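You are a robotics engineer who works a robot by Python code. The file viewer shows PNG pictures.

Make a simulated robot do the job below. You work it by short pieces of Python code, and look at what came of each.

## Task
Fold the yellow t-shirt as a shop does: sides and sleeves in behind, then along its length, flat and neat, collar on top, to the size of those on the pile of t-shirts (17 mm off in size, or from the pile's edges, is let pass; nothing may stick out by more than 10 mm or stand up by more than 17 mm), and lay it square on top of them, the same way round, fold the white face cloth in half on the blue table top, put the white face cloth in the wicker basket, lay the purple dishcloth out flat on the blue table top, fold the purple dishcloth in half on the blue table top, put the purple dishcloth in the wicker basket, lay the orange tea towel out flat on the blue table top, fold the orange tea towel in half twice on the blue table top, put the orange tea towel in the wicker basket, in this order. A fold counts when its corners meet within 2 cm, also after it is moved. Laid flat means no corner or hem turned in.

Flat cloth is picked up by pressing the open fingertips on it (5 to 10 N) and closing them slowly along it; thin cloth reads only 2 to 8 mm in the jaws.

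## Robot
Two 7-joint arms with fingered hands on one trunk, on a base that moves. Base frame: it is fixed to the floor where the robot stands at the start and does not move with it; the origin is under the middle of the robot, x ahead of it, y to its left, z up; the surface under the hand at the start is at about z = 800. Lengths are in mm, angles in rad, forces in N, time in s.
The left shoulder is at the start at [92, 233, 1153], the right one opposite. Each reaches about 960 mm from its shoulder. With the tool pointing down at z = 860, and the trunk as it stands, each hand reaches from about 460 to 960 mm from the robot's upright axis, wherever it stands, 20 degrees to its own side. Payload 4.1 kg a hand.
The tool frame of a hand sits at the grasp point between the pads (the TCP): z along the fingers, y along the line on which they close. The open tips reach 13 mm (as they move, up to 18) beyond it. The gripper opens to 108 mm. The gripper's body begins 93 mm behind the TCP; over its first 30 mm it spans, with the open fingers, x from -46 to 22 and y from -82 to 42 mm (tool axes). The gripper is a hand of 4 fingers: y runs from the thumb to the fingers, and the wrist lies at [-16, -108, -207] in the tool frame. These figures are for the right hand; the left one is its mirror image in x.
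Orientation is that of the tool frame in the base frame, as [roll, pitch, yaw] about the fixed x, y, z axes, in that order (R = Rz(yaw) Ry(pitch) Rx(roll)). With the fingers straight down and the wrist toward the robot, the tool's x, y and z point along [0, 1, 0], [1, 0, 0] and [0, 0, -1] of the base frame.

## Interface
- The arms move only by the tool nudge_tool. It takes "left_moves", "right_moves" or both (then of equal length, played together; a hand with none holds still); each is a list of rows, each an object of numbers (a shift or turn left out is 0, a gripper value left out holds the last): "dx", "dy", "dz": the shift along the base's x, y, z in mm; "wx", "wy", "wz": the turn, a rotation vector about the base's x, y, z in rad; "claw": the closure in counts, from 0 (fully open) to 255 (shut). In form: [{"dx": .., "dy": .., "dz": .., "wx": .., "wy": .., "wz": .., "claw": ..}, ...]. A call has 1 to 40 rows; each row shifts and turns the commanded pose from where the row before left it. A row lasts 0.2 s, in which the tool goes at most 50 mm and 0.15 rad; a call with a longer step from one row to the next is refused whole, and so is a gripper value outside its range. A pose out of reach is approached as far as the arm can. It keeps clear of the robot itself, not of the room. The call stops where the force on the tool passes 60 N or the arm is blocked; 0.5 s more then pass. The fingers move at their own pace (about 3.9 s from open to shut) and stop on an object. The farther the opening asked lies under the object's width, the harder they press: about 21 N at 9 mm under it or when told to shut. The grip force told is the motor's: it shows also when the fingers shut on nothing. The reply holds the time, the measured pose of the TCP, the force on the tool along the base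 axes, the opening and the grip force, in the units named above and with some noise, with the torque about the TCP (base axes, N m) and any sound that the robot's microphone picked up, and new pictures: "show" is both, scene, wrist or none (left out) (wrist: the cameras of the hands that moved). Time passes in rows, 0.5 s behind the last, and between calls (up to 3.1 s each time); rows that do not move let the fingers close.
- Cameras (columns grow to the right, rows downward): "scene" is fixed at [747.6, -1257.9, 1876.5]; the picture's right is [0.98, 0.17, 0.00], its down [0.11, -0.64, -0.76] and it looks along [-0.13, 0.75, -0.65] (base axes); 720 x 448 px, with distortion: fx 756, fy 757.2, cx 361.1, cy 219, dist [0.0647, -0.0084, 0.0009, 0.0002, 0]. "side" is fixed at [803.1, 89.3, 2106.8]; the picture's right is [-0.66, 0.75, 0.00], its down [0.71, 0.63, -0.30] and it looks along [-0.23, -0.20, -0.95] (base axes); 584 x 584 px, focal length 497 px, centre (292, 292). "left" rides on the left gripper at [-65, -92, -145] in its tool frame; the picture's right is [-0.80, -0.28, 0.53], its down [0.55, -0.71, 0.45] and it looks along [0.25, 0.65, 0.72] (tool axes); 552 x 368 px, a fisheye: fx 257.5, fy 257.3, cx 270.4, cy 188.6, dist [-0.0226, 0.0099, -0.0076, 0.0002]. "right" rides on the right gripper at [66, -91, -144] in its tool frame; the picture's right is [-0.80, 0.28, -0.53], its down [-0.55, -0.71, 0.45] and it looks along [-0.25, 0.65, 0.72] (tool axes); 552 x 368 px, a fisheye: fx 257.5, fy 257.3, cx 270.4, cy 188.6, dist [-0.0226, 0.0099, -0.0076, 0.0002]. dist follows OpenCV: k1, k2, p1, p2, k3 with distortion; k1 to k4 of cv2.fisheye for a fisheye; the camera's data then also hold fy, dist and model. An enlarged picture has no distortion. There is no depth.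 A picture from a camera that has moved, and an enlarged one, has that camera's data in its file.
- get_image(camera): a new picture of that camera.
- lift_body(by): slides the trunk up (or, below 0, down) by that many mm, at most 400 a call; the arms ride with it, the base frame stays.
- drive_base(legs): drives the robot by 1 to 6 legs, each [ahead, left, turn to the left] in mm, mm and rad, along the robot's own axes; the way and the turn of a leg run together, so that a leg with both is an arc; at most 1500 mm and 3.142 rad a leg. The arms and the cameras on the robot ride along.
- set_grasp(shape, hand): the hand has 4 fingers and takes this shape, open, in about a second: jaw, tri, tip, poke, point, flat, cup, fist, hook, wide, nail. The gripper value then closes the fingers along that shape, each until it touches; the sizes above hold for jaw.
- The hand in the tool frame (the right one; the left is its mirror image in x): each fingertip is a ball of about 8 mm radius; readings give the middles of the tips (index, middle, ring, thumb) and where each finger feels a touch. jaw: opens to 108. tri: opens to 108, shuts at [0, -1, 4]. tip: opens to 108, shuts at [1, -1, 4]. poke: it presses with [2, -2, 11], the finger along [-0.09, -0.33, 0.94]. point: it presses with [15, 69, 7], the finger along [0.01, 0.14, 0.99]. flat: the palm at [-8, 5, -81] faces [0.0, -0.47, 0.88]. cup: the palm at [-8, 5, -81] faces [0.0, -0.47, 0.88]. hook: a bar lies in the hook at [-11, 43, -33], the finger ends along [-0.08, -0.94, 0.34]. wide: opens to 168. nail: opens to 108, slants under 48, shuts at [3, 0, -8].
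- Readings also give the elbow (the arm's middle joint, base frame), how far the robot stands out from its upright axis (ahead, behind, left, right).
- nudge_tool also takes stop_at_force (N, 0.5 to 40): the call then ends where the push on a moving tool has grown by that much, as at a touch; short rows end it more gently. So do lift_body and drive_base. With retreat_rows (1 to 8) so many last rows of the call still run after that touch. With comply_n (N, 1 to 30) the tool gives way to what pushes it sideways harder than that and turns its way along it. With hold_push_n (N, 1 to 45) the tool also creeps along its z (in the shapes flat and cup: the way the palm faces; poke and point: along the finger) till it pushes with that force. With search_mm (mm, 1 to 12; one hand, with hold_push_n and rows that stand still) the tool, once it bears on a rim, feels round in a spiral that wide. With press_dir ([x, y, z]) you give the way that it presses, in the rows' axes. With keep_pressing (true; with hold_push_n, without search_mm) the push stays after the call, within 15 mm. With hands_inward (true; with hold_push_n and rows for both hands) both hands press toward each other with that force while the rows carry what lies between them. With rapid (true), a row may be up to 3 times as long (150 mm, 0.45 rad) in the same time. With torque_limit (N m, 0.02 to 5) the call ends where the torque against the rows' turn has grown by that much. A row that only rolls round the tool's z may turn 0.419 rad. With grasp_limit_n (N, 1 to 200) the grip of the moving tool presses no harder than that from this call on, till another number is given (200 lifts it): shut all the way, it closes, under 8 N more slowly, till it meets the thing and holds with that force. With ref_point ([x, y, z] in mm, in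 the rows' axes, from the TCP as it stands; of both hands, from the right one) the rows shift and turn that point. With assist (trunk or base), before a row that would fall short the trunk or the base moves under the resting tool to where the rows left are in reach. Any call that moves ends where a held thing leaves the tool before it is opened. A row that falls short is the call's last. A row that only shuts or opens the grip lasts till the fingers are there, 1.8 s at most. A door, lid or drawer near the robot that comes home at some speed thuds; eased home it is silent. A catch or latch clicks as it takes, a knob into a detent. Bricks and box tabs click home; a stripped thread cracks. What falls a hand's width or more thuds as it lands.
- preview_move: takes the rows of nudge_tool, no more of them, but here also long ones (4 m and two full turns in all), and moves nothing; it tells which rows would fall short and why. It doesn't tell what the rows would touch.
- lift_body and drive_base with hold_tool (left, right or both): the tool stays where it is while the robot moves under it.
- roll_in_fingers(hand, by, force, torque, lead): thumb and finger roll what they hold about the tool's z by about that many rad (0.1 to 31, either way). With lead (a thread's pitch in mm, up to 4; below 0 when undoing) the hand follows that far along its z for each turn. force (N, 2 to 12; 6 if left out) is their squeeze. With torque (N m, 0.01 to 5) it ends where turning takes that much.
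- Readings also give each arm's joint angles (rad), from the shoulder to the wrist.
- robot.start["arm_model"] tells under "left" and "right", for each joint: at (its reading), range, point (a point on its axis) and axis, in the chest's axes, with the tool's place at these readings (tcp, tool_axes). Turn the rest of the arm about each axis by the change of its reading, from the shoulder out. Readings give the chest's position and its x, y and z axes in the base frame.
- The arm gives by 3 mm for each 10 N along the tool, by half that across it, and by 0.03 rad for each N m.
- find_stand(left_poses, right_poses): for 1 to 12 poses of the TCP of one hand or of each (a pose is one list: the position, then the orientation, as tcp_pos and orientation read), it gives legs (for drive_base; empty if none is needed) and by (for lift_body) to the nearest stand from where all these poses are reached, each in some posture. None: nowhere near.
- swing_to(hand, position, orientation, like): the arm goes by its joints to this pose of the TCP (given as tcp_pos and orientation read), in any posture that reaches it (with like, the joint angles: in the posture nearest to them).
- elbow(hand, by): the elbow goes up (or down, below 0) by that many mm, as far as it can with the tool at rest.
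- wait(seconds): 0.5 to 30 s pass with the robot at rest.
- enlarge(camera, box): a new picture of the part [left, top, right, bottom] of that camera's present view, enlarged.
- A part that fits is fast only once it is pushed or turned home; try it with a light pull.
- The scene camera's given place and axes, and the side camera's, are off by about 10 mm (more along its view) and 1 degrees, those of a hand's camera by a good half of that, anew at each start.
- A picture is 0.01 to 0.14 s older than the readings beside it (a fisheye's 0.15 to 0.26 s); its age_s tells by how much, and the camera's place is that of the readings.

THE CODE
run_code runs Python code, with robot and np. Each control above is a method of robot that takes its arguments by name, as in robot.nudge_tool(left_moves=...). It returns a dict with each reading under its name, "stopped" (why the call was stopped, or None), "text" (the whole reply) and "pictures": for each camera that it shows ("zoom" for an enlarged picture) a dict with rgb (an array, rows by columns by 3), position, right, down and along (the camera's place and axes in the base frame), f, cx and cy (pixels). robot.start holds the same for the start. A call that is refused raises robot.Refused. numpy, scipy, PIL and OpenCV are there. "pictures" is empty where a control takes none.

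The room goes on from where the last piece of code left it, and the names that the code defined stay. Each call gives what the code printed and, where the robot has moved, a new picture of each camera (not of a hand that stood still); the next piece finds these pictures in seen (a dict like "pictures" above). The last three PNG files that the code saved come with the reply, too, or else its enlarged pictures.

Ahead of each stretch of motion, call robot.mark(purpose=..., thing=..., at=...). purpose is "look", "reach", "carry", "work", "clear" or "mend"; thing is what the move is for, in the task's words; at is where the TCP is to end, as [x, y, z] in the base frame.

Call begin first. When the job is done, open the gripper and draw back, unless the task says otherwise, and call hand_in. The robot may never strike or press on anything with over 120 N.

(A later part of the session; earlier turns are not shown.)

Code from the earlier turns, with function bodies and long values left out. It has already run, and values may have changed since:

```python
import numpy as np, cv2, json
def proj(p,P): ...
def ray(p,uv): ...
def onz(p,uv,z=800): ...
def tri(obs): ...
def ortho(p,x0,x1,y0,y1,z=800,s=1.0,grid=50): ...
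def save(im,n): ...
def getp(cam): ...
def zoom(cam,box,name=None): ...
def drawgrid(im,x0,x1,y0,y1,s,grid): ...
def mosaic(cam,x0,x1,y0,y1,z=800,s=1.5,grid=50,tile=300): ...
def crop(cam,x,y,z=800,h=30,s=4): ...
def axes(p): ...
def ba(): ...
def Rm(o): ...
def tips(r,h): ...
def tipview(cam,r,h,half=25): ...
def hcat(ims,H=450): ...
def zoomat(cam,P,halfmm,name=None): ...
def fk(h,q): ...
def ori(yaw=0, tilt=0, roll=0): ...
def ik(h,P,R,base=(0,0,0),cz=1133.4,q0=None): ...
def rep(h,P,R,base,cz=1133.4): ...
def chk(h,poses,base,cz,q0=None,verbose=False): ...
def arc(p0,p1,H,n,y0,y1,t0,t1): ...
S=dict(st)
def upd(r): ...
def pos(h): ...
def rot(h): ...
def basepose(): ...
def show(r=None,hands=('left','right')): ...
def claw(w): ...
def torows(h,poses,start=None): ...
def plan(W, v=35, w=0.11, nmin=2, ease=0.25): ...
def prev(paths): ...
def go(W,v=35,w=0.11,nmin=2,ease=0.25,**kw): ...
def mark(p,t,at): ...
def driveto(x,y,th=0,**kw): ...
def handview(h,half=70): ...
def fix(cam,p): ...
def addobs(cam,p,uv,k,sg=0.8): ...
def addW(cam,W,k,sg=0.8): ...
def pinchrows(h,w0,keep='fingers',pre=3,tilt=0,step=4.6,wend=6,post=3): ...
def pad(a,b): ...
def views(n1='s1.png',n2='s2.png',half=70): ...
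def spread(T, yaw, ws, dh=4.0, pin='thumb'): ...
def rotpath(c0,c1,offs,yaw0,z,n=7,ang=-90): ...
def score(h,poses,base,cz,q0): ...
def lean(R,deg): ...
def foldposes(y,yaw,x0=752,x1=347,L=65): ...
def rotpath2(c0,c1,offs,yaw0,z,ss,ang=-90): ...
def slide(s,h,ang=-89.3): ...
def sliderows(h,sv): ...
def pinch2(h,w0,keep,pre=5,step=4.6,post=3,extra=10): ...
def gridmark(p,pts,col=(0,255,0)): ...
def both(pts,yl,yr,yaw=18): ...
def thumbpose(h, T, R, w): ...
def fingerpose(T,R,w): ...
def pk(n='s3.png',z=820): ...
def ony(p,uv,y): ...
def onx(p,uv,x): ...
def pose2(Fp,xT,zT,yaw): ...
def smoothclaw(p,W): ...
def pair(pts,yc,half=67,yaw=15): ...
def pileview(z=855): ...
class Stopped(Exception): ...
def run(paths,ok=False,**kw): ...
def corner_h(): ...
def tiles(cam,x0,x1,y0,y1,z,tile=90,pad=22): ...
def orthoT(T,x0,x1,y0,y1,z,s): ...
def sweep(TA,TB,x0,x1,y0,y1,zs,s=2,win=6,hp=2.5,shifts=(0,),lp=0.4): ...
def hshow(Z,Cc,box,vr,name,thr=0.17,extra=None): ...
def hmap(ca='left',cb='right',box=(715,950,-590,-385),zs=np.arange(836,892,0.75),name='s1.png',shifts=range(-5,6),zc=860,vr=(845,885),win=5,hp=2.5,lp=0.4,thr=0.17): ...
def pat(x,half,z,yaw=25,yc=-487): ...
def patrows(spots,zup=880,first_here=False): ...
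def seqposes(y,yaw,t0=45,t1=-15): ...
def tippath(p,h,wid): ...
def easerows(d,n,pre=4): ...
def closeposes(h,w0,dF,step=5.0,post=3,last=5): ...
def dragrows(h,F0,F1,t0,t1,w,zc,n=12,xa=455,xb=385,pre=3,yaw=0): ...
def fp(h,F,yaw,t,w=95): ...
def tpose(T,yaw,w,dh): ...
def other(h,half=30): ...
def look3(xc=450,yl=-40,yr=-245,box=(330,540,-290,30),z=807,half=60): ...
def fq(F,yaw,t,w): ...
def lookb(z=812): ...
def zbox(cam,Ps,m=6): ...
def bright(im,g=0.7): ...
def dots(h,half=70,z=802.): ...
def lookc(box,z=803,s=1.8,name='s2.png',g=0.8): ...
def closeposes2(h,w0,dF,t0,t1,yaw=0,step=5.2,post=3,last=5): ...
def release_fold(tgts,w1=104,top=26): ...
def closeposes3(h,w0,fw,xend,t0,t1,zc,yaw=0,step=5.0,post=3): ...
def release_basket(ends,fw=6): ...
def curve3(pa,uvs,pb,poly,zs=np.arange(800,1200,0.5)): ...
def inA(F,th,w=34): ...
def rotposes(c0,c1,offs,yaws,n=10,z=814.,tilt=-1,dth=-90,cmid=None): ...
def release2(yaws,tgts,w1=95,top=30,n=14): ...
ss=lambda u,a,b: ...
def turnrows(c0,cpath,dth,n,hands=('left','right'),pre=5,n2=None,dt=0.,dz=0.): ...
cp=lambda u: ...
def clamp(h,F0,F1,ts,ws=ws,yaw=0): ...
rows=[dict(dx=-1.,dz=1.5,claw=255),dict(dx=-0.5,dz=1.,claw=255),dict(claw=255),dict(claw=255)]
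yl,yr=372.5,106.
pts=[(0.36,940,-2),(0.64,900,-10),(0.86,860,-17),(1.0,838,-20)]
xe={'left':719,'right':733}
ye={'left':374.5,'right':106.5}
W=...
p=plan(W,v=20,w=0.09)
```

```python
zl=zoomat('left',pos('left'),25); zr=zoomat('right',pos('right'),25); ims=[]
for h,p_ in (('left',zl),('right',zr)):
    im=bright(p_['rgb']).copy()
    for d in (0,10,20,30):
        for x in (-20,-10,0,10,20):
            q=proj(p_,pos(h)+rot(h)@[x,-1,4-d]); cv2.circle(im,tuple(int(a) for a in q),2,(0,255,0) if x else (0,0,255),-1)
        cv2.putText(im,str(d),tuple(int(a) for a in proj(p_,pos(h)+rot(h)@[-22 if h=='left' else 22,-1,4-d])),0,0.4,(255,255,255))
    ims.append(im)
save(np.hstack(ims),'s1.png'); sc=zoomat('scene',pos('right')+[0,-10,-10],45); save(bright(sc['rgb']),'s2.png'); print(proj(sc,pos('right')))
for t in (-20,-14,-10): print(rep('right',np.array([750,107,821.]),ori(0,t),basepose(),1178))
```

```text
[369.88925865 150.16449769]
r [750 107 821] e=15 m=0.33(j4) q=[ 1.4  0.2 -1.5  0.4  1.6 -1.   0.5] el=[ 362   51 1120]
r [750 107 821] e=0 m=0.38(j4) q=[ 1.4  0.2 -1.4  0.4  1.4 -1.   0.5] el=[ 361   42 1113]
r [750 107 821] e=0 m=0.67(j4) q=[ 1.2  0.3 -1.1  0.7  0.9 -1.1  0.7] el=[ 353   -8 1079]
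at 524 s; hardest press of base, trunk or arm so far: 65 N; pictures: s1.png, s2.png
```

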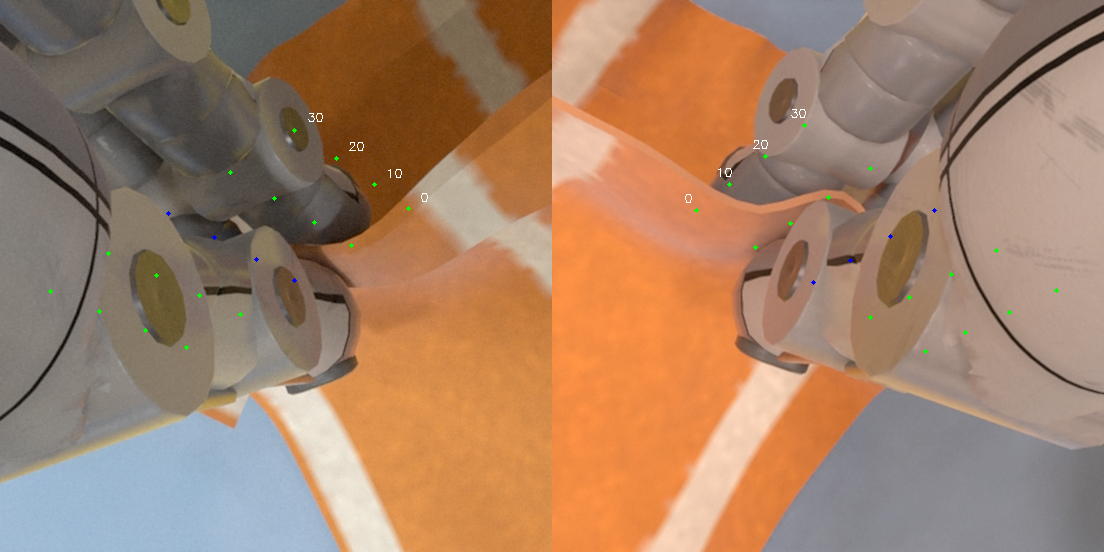

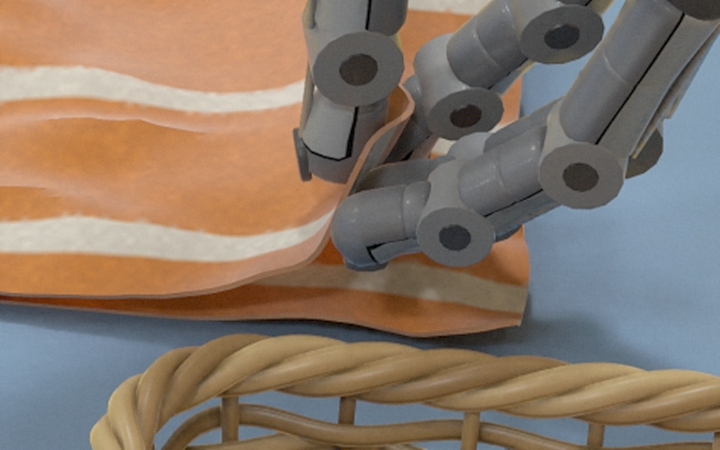

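```python
W={'left':[([729.5,374,822],ori(0,-17))],'right':[([747,108,822],ori(0,-12))]}
p=plan(W,v=7,ease=0.3); prev(p); mark('work','orange tea towel',W['right'][-1][0]); run(p); show()
# postures for the next quarter turn of the folded towel (centre about 655,243)
cz=S['chest position'][2]; base=basepose()
for offs in ({'left':(-30,85),'right':(30,-85)},):
    for h,ys in (('left',(20,35,45)),('right',(45,55,70))):
      for y0 in ys:
        pp=rotposes((655,243),(500,243),offs,{'left':y0,'right':y0})[h]
        q=np.array(S[h+'_joint angles']); print(offs[h],h,y0,score(h,pp,base,cz,q),'|',rep(h,*pp[0],base,cz)[18:],'|',rep(h,*pp[-1],base,cz)[18:])
```

```text
rows 4 every row is in reach
left fingertips at the last pose, as now bent (base frame): [[732.0, 365.0, 817.0], [730.0, 383.0, 816.0], [727.0, 401.0, 822.0], [720.0, 373.0, 822.0]]
right fingertips at the last pose, as now bent (base frame): [[747.0, 118.0, 818.0], [748.0, 98.0, 817.0], [743.0, 80.0, 824.0], [737.0, 108.0, 821.0]]
t 526.0 stopped None base [-104.1, 242.1, 0.0] cz 1178.6
  left [727.3, 373.9, 823.2] yaw/tilt/roll [  0.3 -16.9   0.2] F [-0.1, -0.2, 0.7] w 0.0 gf 14.1 q [ 1.22  0.35 -1.01  0.79  0.96 -1.22  0.66]
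     tips [[-8.4, 5.8, 4.6], [9.3, 3.5, 7.8], [27.2, -0.6, 0.9], [-0.1, -6.2, 3.8]] {}
  right [743.0, 107.1, 824.1] yaw/tilt/roll [ -0.1 -11.8   0. ] F [1.0, -0.1, -0.1] w 0.0 gf 13.5 q [ 1.39  0.45 -1.58  0.88  1.34 -0.91  0.85]
     tips [[10.9, 5.5, 5.2], [-9.3, 5.8, 5.9], [-26.6, 0.3, 0.1], [0.5, -6.0, 3.5]] {}
(-30, 85) left 20 (np.float64(0.57), 0) | 0 m=0.63(j6) q=[ 1.2  0.6 -1.4  1.6  0.6 -1.4  1.7] el=[ 335  589 1077] | 0 m=1.00(j2) q=[ 1.   0.6 -1.1  1.5  1.3 -0.9 -0.2] el=[ 316  613 1048]
(-30, 85) left 35 (np.float64(0.45), 0) | 0 m=0.53(j6) q=[ 1.3  0.5 -1.5  1.5  0.8 -1.5  2. ] el=[ 349  562 1098] | 0 m=0.91(j4) q=[ 1.   0.6 -1.2  1.6  1.1 -0.9  0.2] el=[ 310  623 1046]
(-30, 85) left 45 (np.float64(0.41), 0) | 0 m=0.43(j6) q=[ 1.3  0.5 -1.5  1.4  0.8 -1.6  2.1] el=[ 352  543 1095] | 0 m=0.87(j4) q=[ 1.   0.6 -1.2  1.6  0.9 -0.9  0.5] el=[ 308  625 1043]
(30, -85) right 45 (np.float64(0.21), 0) | 0 m=0.97(j2) q=[ 1.1  0.6 -1.2  1.2  1.2 -0.8  0.1] el=[ 333 -106 1073] | 0 m=0.21(j6) q=[ 1.4  0.5 -1.7  2.1  1.  -1.8  2.8] el=[ 363  -47 1136]
(30, -85) right 55 (np.float64(0.3), 0) | 0 m=0.97(j2) q=[ 1.2  0.6 -1.3  1.1  1.5 -0.8 -0.2] el=[ 344  -98 1101] | 0 m=0.24(j6) q=[ 1.3  0.5 -1.7  2.1  0.8 -1.8  2.6] el=[ 358  -64 1126]
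(30, -85) right 70 (np.float64(0.3), 0) | 0 m=0.86(j2) q=[ 1.2  0.5 -1.   0.9  1.6 -1.  -0.7] el=[ 346  -64 1078] | 0 m=0.27(j6) q=[ 1.2  0.6 -1.7  2.2  0.6 -1.7  2.3] el=[ 341 -100 1091]
at 526 s; hardest press of base, trunk or arm so far: 65 N; pictures: scene, right, left, side
```

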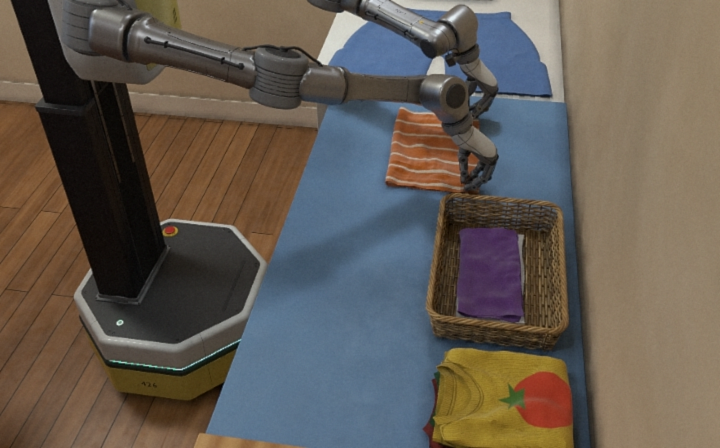

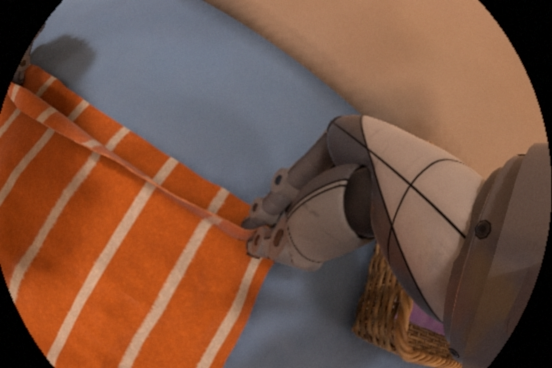

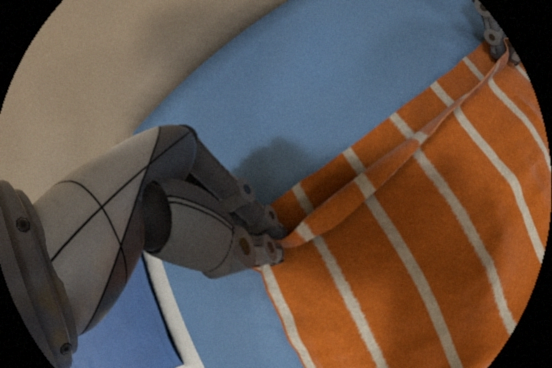

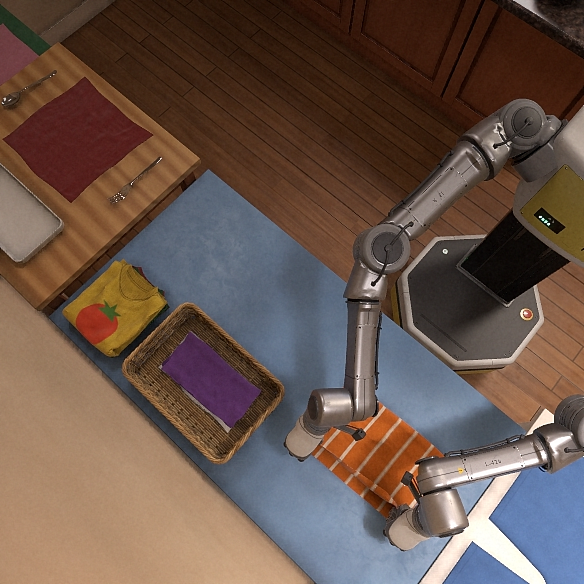

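```python
save(bright(hcat([zoomat('scene',[680,240,820],120)['rgb']],500)),'s1.png'); lookc((520,820,40,440),z=808,s=1.6,name='s3.png')
save(bright(np.hstack([zoomat('left',pos('left')+[10,-40,-10],60)['rgb'],zoomat('right',pos('right')+[10,30,-10],60)['rgb']])),'s2.png')
```

```text
at 526 s; hardest press of base, trunk or arm so far: 65 N; pictures: s1.png, s3.png, s2.png
```

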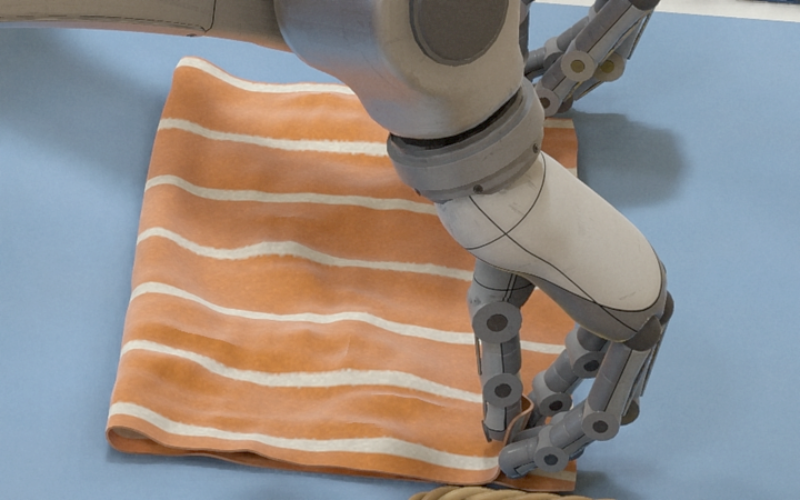

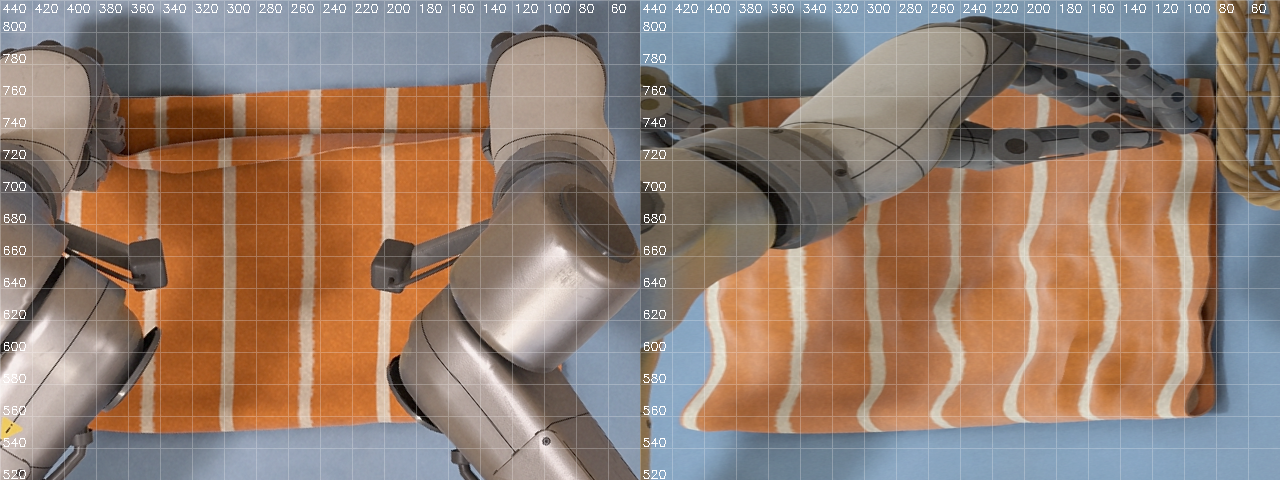

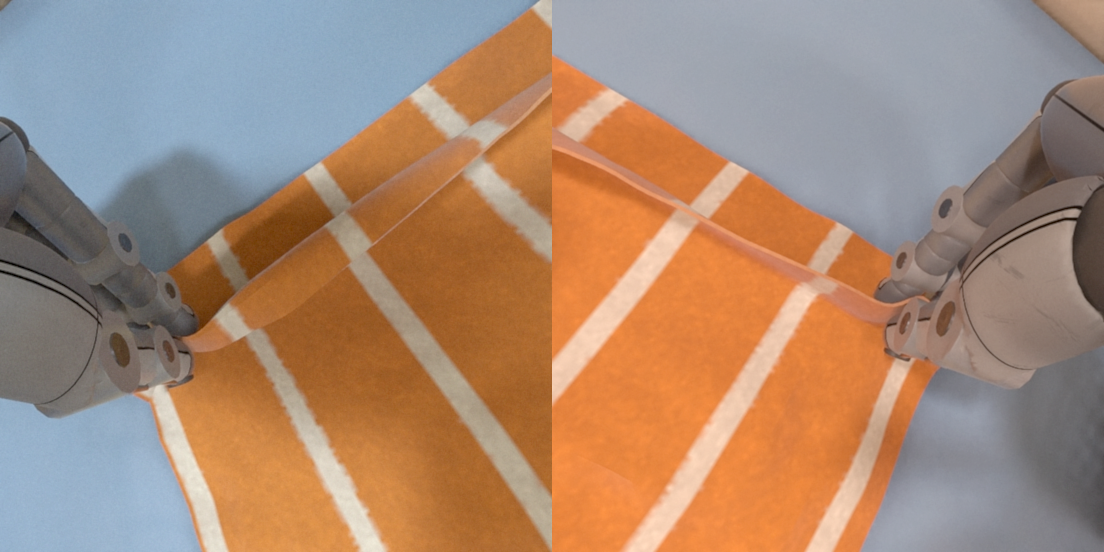

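```python
p={}
for h,dx0 in (('left',2.),('right',4.)):
    T=tips(S,h)[3].copy(); T[0]=pos(h)[0]-8; T[2]=821.5; t0=-17 if h=='left' else -12; out=[]
    seq=[(0,1,dx0,0),(8,.9,dx0,1),(14,.75,dx0+1,1.5),(20,.6,dx0+3,1.5),(26,.45,dx0+8,1),(32,.3,dx0+15,0),(36,.2,dx0+22,0),(38,.1,dx0+27,2),(44,0,dx0+27,14),(50,0,dx0+20,34),(56,0,dx0+4,52)]
    for w,f,dx,dz in seq:
        P,R,c=thumbpose(h,T+[dx,0,dz],ori(0,t0*f),max(w,1)); out.append((P,R,claw(w)))
    p[h]=out
prev(p); mark('clear','orange tea towel',p['right'][-1][0]); run(p); show()
save(bright(hcat([zoomat('scene',[680,240,820],120)['rgb']],500)),'s1.png'); lookc((520,820,40,440),z=808,s=1.6,name='s3.png')
save(bright(np.hstack([zoomat('left',[750,340,810],70)['rgb'],zoomat('right',[760,130,810],70)['rgb']])),'s2.png')
```

```text
rows 11 every row is in reach
left fingertips at the last pose, as now bent (base frame): [[768.0, 365.0, 872.0], [766.0, 383.0, 870.0], [762.0, 401.0, 876.0], [755.0, 373.0, 873.0]]
right fingertips at the last pose, as now bent (base frame): [[784.0, 118.0, 872.0], [785.0, 98.0, 871.0], [779.0, 80.0, 877.0], [773.0, 108.0, 873.0]]
t 529.4 stopped None base [-104.1, 242.1, 0.0] cz 1178.1
  left [761.3, 373.5, 876.7] yaw/tilt/roll [ 0.   0.1 -0.2] F [-1.0, 0.0, 0.1] w 53.4 gf 0.2 q [ 1.17  0.47 -1.02  1.08  0.72 -1.1   0.88]
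     tips [[-9.9, 34.6, 4.7], [10.6, 35.8, 3.7], [27.9, 36.6, 0.9], [3.5, -36.1, 3.3]] {}
  right [779.1, 106.7, 876.6] yaw/tilt/roll [ 0.1 -0.  -0.1] F [0.2, -1.4, -0.7] w 53.4 gf 0.0 q [ 1.44  0.53 -1.64  1.    1.14 -0.79  1.06]
     tips [[8.1, 36.3, 3.7], [-8.5, 35.5, 3.7], [-27.3, 35.9, 0.2], [-2.8, -35.2, 3.2]] {}
at 529 s; hardest press of base, trunk or arm so far: 65 N; pictures: scene, right, left, side, s1.png, s3.png, s2.png
```

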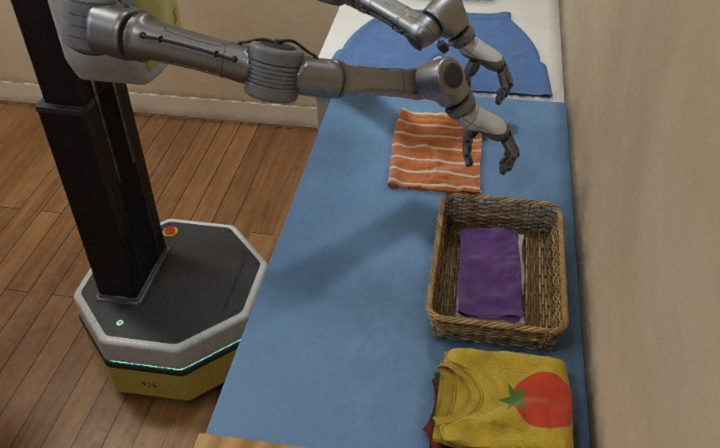

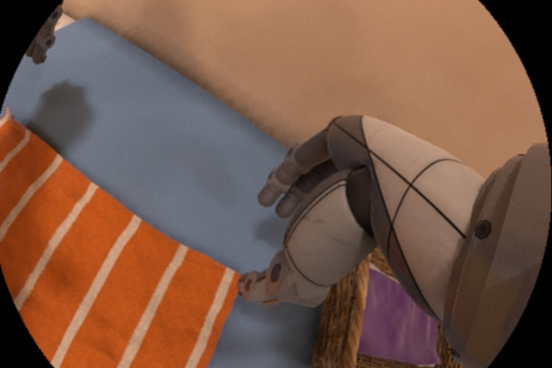

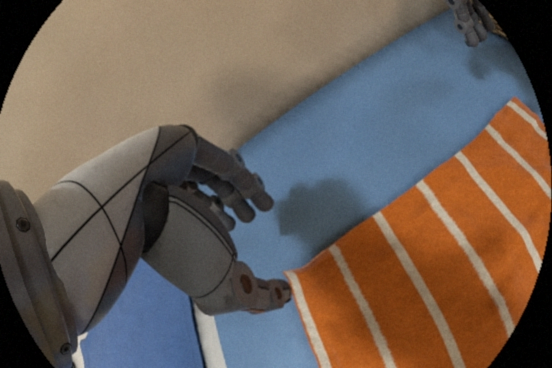

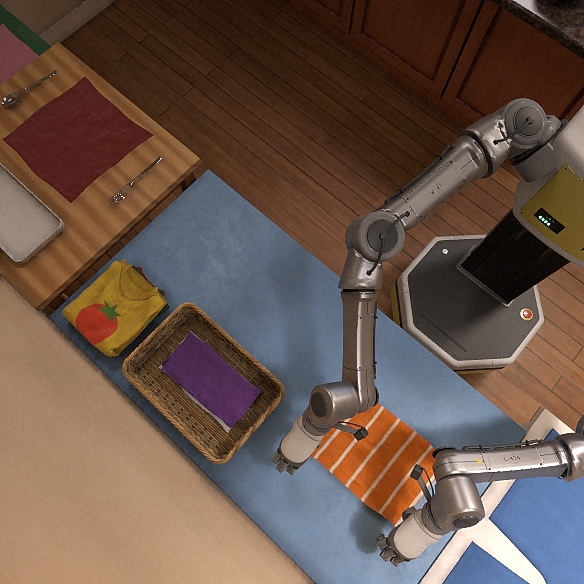

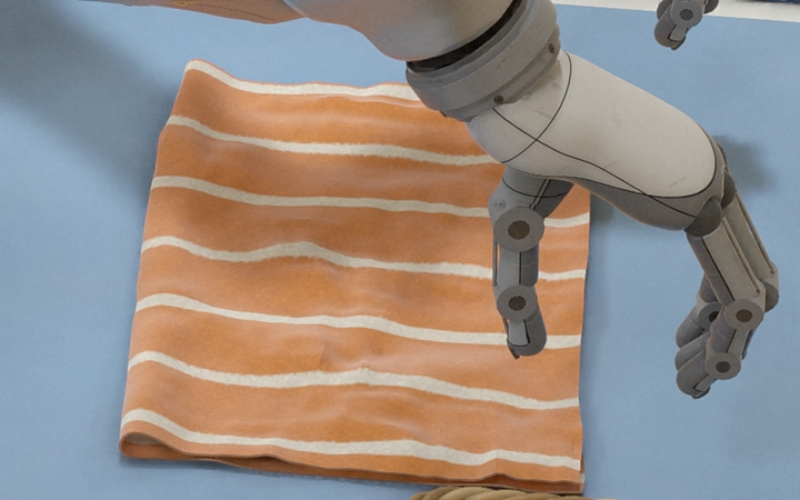

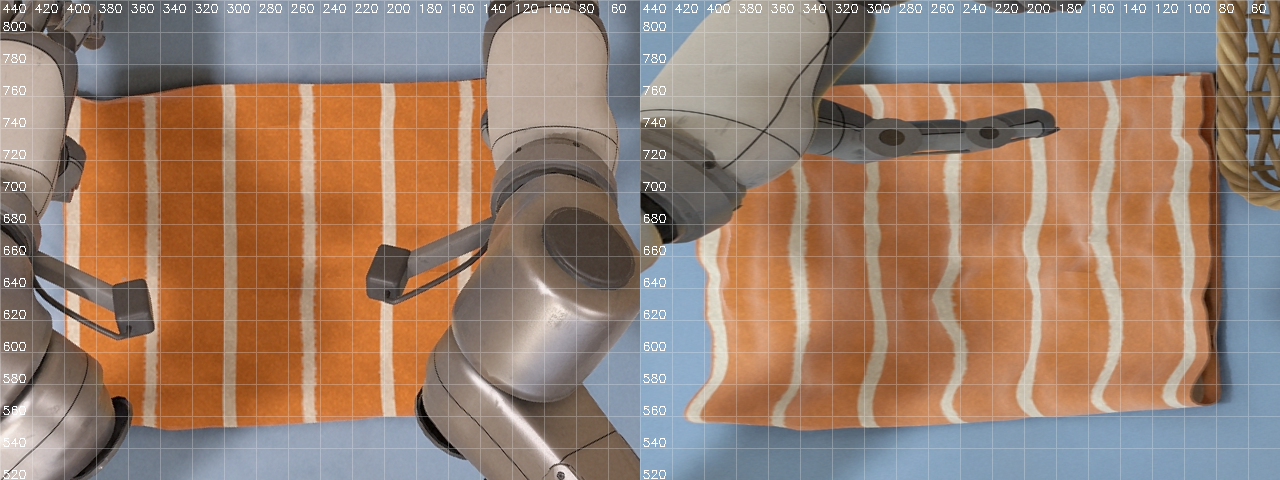

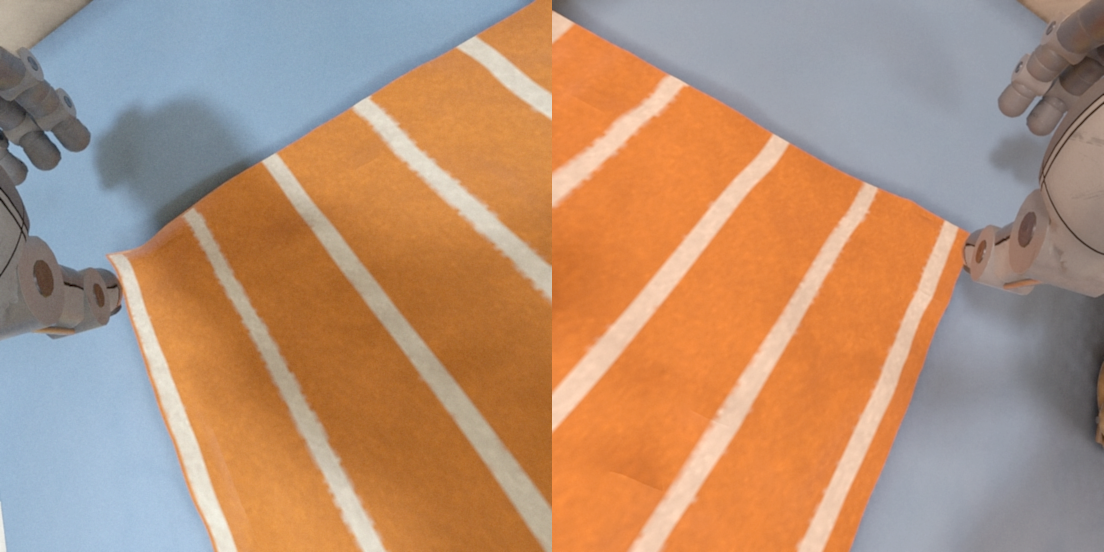

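```python
c0=np.array([663,243.]); offs={'left':np.array([-12,90.]),'right':np.array([22,-85.])}; yw={'left':30,'right':60}
W={h:[(np.r_[(pos(h)[:2]+c0+offs[h])/2,878],ori(yw[h]/2,0),claw(92)),(np.r_[c0+offs[h],852],ori(yw[h],0.3))] for h in offs}
p=plan(W,v=22,w=0.12); prev(p); mark('reach','orange tea towel',W['right'][-1][0]); run(p); show()
lookc((520,820,40,440),z=806,s=1.6,name='s3.png')
z1=zoomat('scene',[760,390,808],35); z2=zoomat('side',[760,390,808],45); z3=zoomat('scene',[765,95,808],35); z4=zoomat('side',[765,95,808],45)
save(bright(hcat([z1['rgb'],z2['rgb']])),'s1.png'); save(bright(hcat([z3['rgb'],z4['rgb']])),'s2.png')
```

```text
rows 12 every row is in reach
left fingertips at the last pose, as now bent (base frame): [[686.0, 343.0, 848.0], [678.0, 359.0, 848.0], [669.0, 375.0, 851.0], [619.0, 317.0, 849.0]]
right fingertips at the last pose, as now bent (base frame): [[696.0, 194.0, 848.0], [711.0, 185.0, 848.0], [727.0, 176.0, 852.0], [670.0, 126.0, 849.0]]
t 532.9 stopped None base [-104.1, 242.1, 0.0] cz 1179.1
  left [651.5, 332.8, 852.1] yaw/tilt/roll [29.7  0.3  0.2] F [-0.4, -0.1, 1.3] w 91.5 gf 0.0 q [ 1.03  0.42 -1.04  1.44  0.43 -1.64  1.58]
     tips [[-9.3, 52.8, 5.5], [9.0, 52.6, 4.6], [27.5, 53.8, 1.4], [5.9, -53.8, 2.9]] {}
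  right [685.0, 158.0, 851.7] yaw/tilt/roll [60.1  0.6  0. ] F [1.9, -1.1, -2.1] w 89.8 gf 0.0 q [ 1.34  0.64 -1.4   1.21  1.74 -0.72 -0.34]
     tips [[9.0, 53.5, 3.8], [-8.6, 54.1, 3.3], [-28.0, 53.6, 0.1], [-6.0, -53.0, 2.2]] {}
at 533 s; hardest press of base, trunk or arm so far: 65 N; pictures: scene, right, left, side, s3.png, s1.png, s2.png
```

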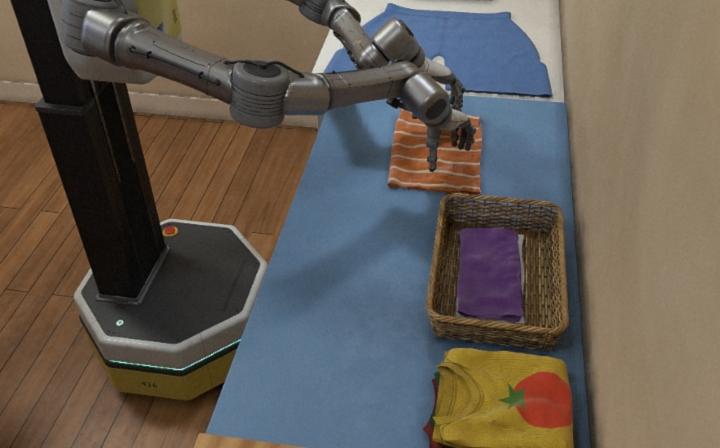

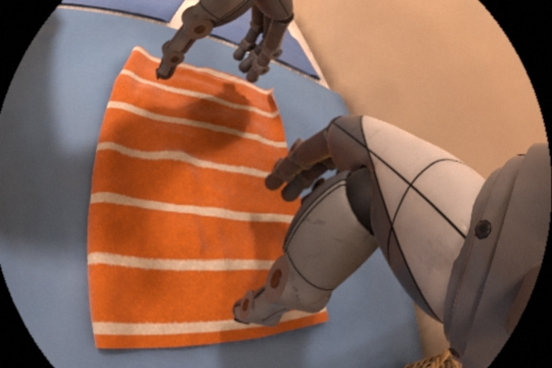

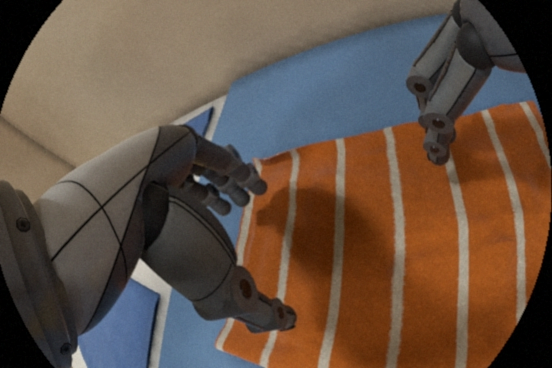

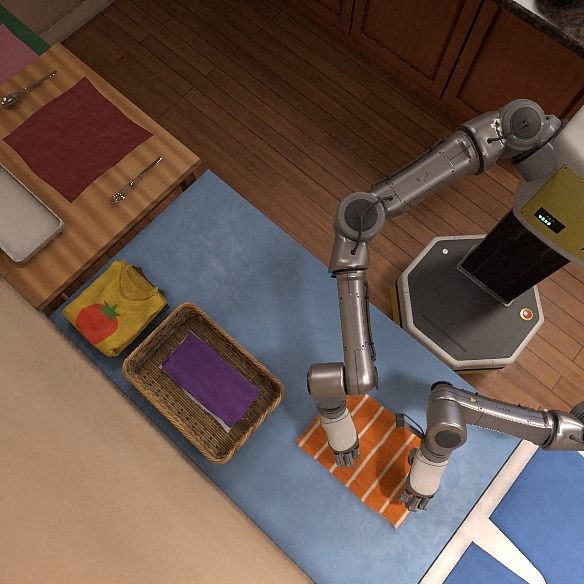

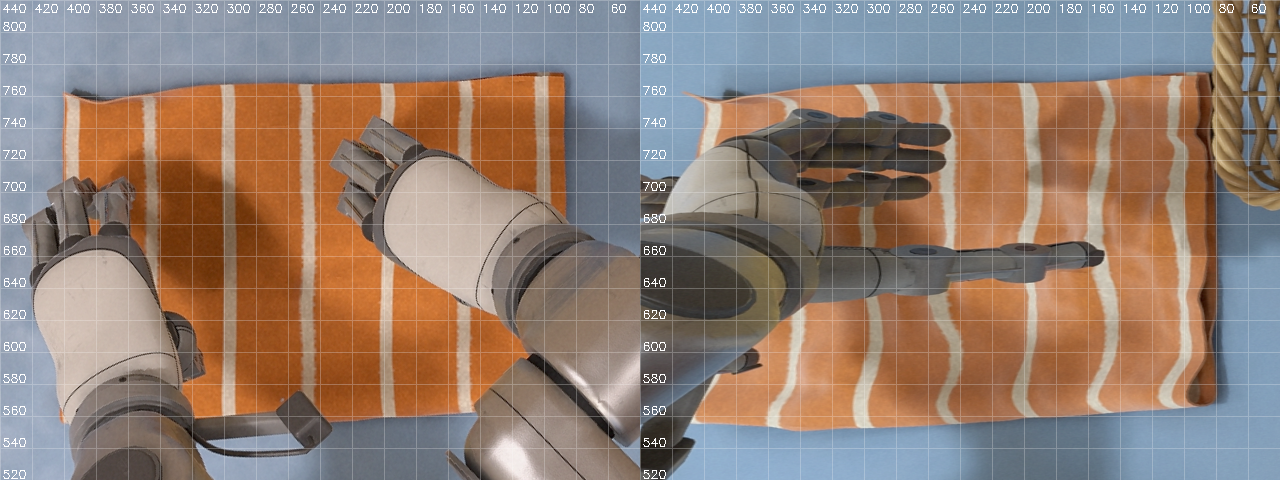

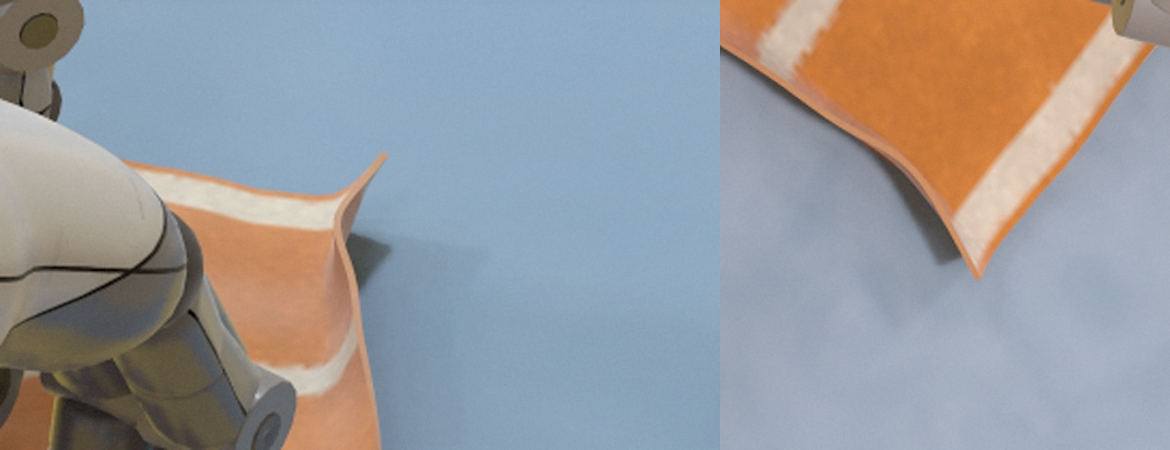

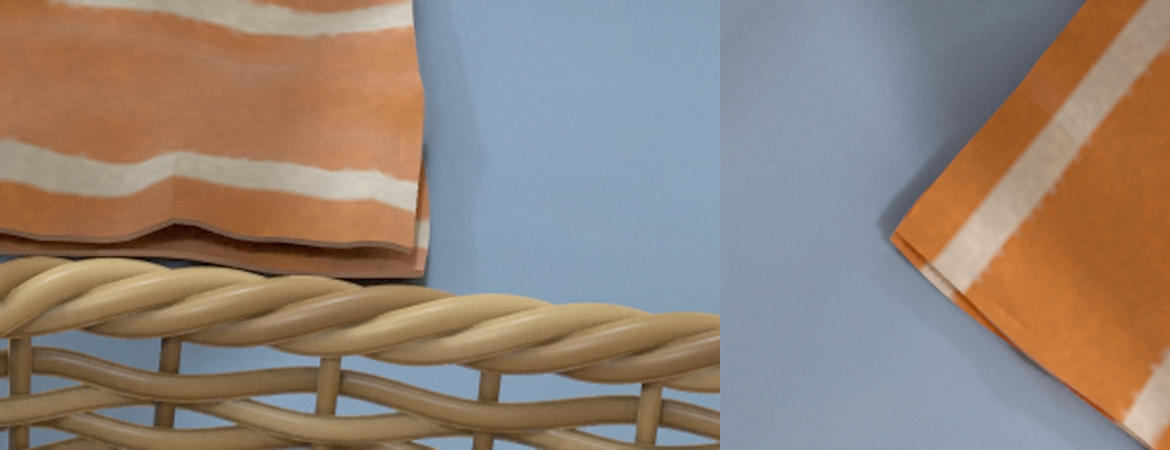

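```python
k=584/450
print(tri([(z1,(386,153)),(z2,((979-720)*k,280*k))]), tri([(z3,(412,248)),(z4,((896-720)*k,234*k))]), tri([(z3,(424,275)),(z4,((891-720)*k,239*k))]))
print('kink',onz(z1,(337,200),808), 'bottom corner would show at',proj(z2,[758,394,803])/k+[720,0],proj(z1,[758,394,803]))
a=zoomat('left',[760,395,810],30); b=zoomat('right',[760,395,810],45); save(bright(np.hstack([a['rgb'],b['rgb']])),'s1.png')
```

```text
(array([762.81686217, 399.26251156, 814.95125482]), [np.float64(0.10245550108330534), np.float64(0.10245550108346585)]) (array([772.98999903,  88.90717687, 808.39713713]), [np.float64(0.10412932066623483), np.float64(0.10412932066612758)]) (array([774.78183092,  88.79441412, 803.45841003]), [np.float64(0.3878158887642486), np.float64(0.387815888764367)])
kink [755.93612802 395.1798069  808.        ] bottom corner would show at [959.76152999 230.52177713] [346.49365473 231.16495503]
at 533 s; hardest press of base, trunk or arm so far: 65 N; pictures: s1.png
```

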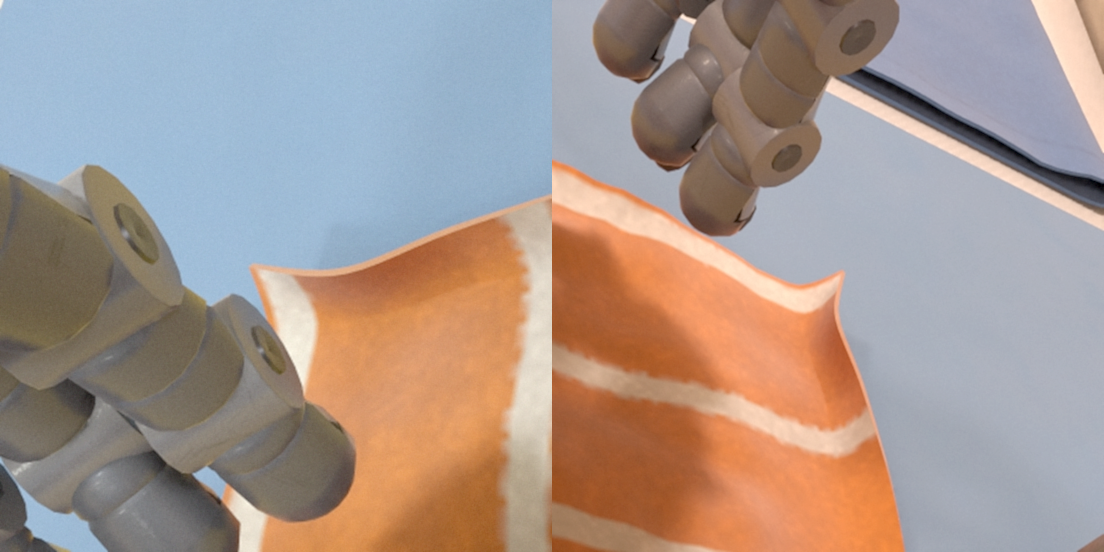

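```python
W={'left':[fp('left',[728,380,838],18,0,91),fp('left',[747,383,823],15,0.3,91),fp('left',[759,383,813.5],15,0.3,91)],
   'right':[([678,158,840],ori(60,0.3)),([675,158,826],ori(60,0.3)),([675,158,817],ori(60,0.3))]}
mark('reach','orange tea towel',W['left'][-1][0]); go(W,v=14,ease=0.3); show(); print(np.round(tips(S,'left')),np.round(tips(S,'right')))
cp=lambda u:c0+np.array([-163*ss(u,0.25,1),0])
p=turnrows(c0,cp,-91,22,n2=28,dt=0.,dz=-2.5); prev(p)
save(bright(hcat([zoomat('scene',[760,390,808],35)['rgb'],zoomat('left',[760,390,808],35)['rgb']])),'s1.png')
```

```text
t 535.2 stopped None base [-104.1, 242.1, 0.0] cz 1178.8
  left [707.3, 368.9, 817.2] yaw/tilt/roll [15.3  0.3  0.1] F [-1.0, 0.7, 0.7] w 91.5 gf 0.1 q [ 1.03  0.46 -1.06  1.25  0.49 -1.28  1.29]
     tips [[-9.3, 52.8, 5.5], [9.0, 52.6, 4.6], [27.5, 53.8, 1.4], [5.9, -53.8, 2.9]] {}
  right [675.7, 158.0, 817.2] yaw/tilt/roll [60.1 -0.2  0.1] F [2.4, -1.9, -1.4] w 89.8 gf 0.1 q [ 1.3   0.63 -1.44  1.2   1.72 -0.67 -0.34]
     tips [[9.0, 53.5, 3.8], [-8.6, 54.1, 3.3], [-28.0, 53.6, 0.1], [-6.0, -53.0, 2.2]] {}
[[761. 374. 812.]
 [756. 391. 813.]
 [752. 410. 816.]
 [654. 360. 814.]] [[695. 209. 813.]
 [710. 201. 814.]
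 [727. 191. 817.]
 [654. 109. 815.]]
rows 33 left hand would fall short: row 18, 19 (row 18: the arm is stretched; short by 7.0 mm and 0.052 rad; another posture of the arm reaches the last pose; with assist the robot looks for a place from which the rows are in reach)
left fingertips at the last pose, as now bent (base frame): [[629.0, 143.0, 810.0], [647.0, 148.0, 811.0], [666.0, 151.0, 814.0], [618.0, 251.0, 811.0]]
right fingertips at the last pose, as now bent (base frame): [[465.0, 212.0, 811.0], [456.0, 197.0, 811.0], [446.0, 180.0, 815.0], [366.0, 255.0, 813.0]]
at 535 s; hardest press of base, trunk or arm so far: 65 N; pictures: scene, right, left, side, s1.png
```

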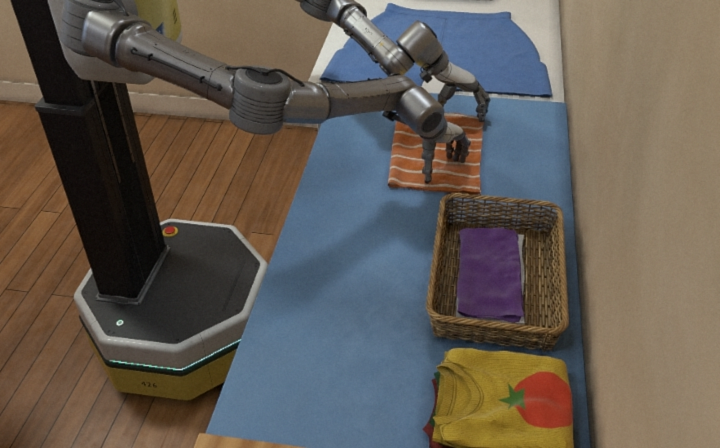

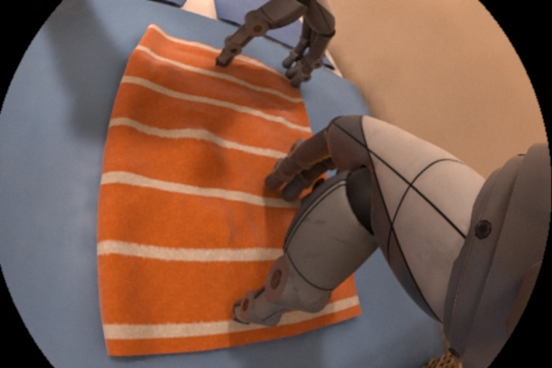

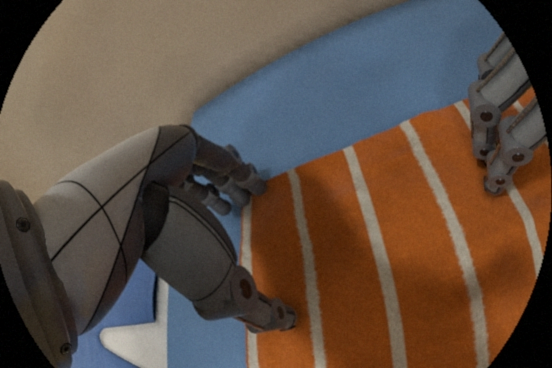

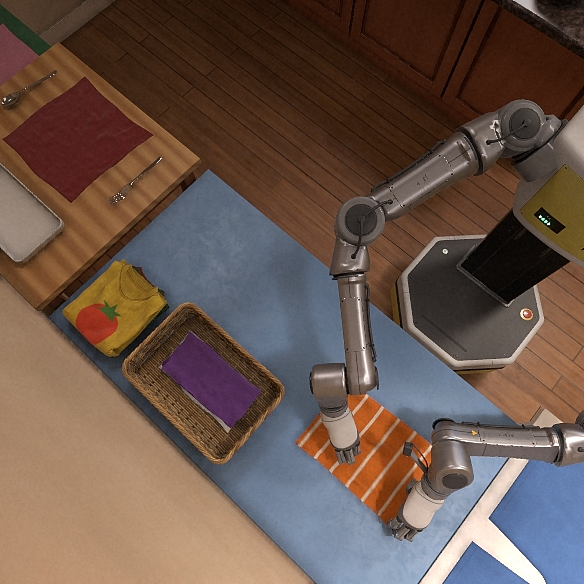

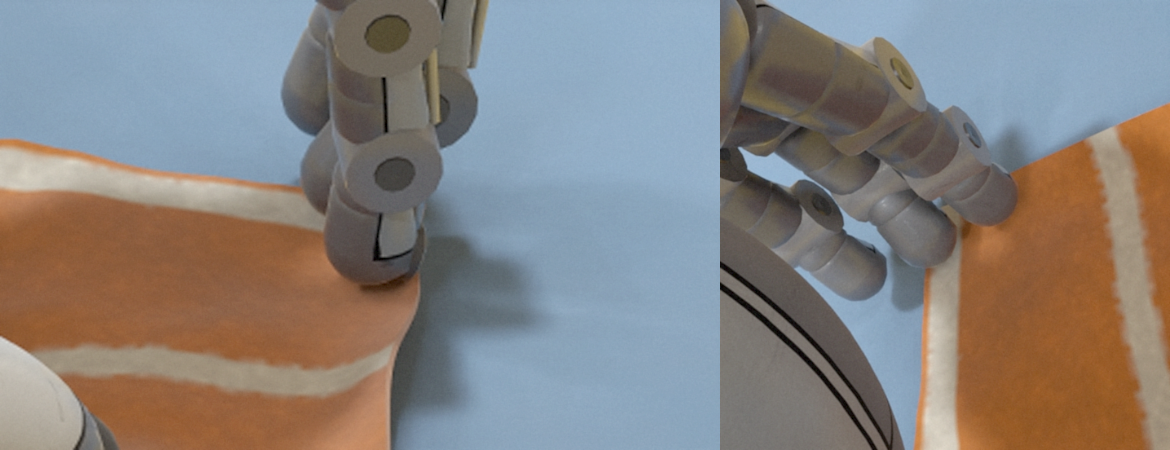

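```python
cp=lambda u:c0+np.array([-163*ss(u,-0.02,0.95)+163*ss(0,-0.02,0.95),0])
p=turnrows(c0,cp,-91,27,n2=28,dt=0.5,dz=-2.5)
t=robot.preview_move(**{h+'_moves':torows(h,q) for h,q in p.items()})['text']; print(t)
if 'every row is in reach' in t:
    mark('work','orange tea towel',p['right'][-1][0])
    run(p,hold_push_n=6,press_dir=[0,0,-1]); show(); print(np.round(tips(S,'left')),np.round(tips(S,'right')))
    lookc((300,700,90,400),z=806,s=1.8,name='s3.png')
```

```text
every row is in reach
left fingertips at the last pose, as now bent (base frame): [[630.0, 143.0, 810.0], [647.0, 147.0, 811.0], [666.0, 151.0, 814.0], [618.0, 250.0, 811.0]]
right fingertips at the last pose, as now bent (base frame): [[465.0, 212.0, 811.0], [456.0, 196.0, 811.0], [446.0, 180.0, 815.0], [366.0, 254.0, 812.0]]
t 542.0 stopped None base [-104.1, 242.1, 0.0] cz 1178.8
  left [626.1, 197.0, 812.7] yaw/tilt/roll [-75.5   0.7   0.1] F [0.1, 2.0, 5.1] w 84.3 gf 0.1 q [ 1.16  0.4  -1.1   1.2   1.47 -0.92 -0.45]
     tips [[-7.7, 48.5, 5.6], [10.0, 47.8, 4.8], [28.1, 44.2, 1.3], [5.8, -50.6, 3.6]] {}
  right [414.1, 232.1, 813.4] yaw/tilt/roll [-31.    0.5  -0.1] F [0.7, -3.5, 6.0] w 88.7 gf 0.7 q [ 1.02  0.41 -1.44  2.08  0.53 -2.04  2.26]
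     tips [[8.9, 50.0, 5.5], [-10.2, 49.1, 4.6], [-27.5, 45.0, -0.3], [-5.8, -50.9, 2.8]] {}
[[631. 148. 808.]
 [648. 153. 809.]
 [664. 161. 812.]
 [619. 247. 808.]] [[462. 214. 808.]
 [451. 198. 809.]
 [439. 185. 814.]
 [367. 253. 810.]]
at 542 s; hardest press of base, trunk or arm so far: 65 N; pictures: scene, right, left, side, s3.png
```

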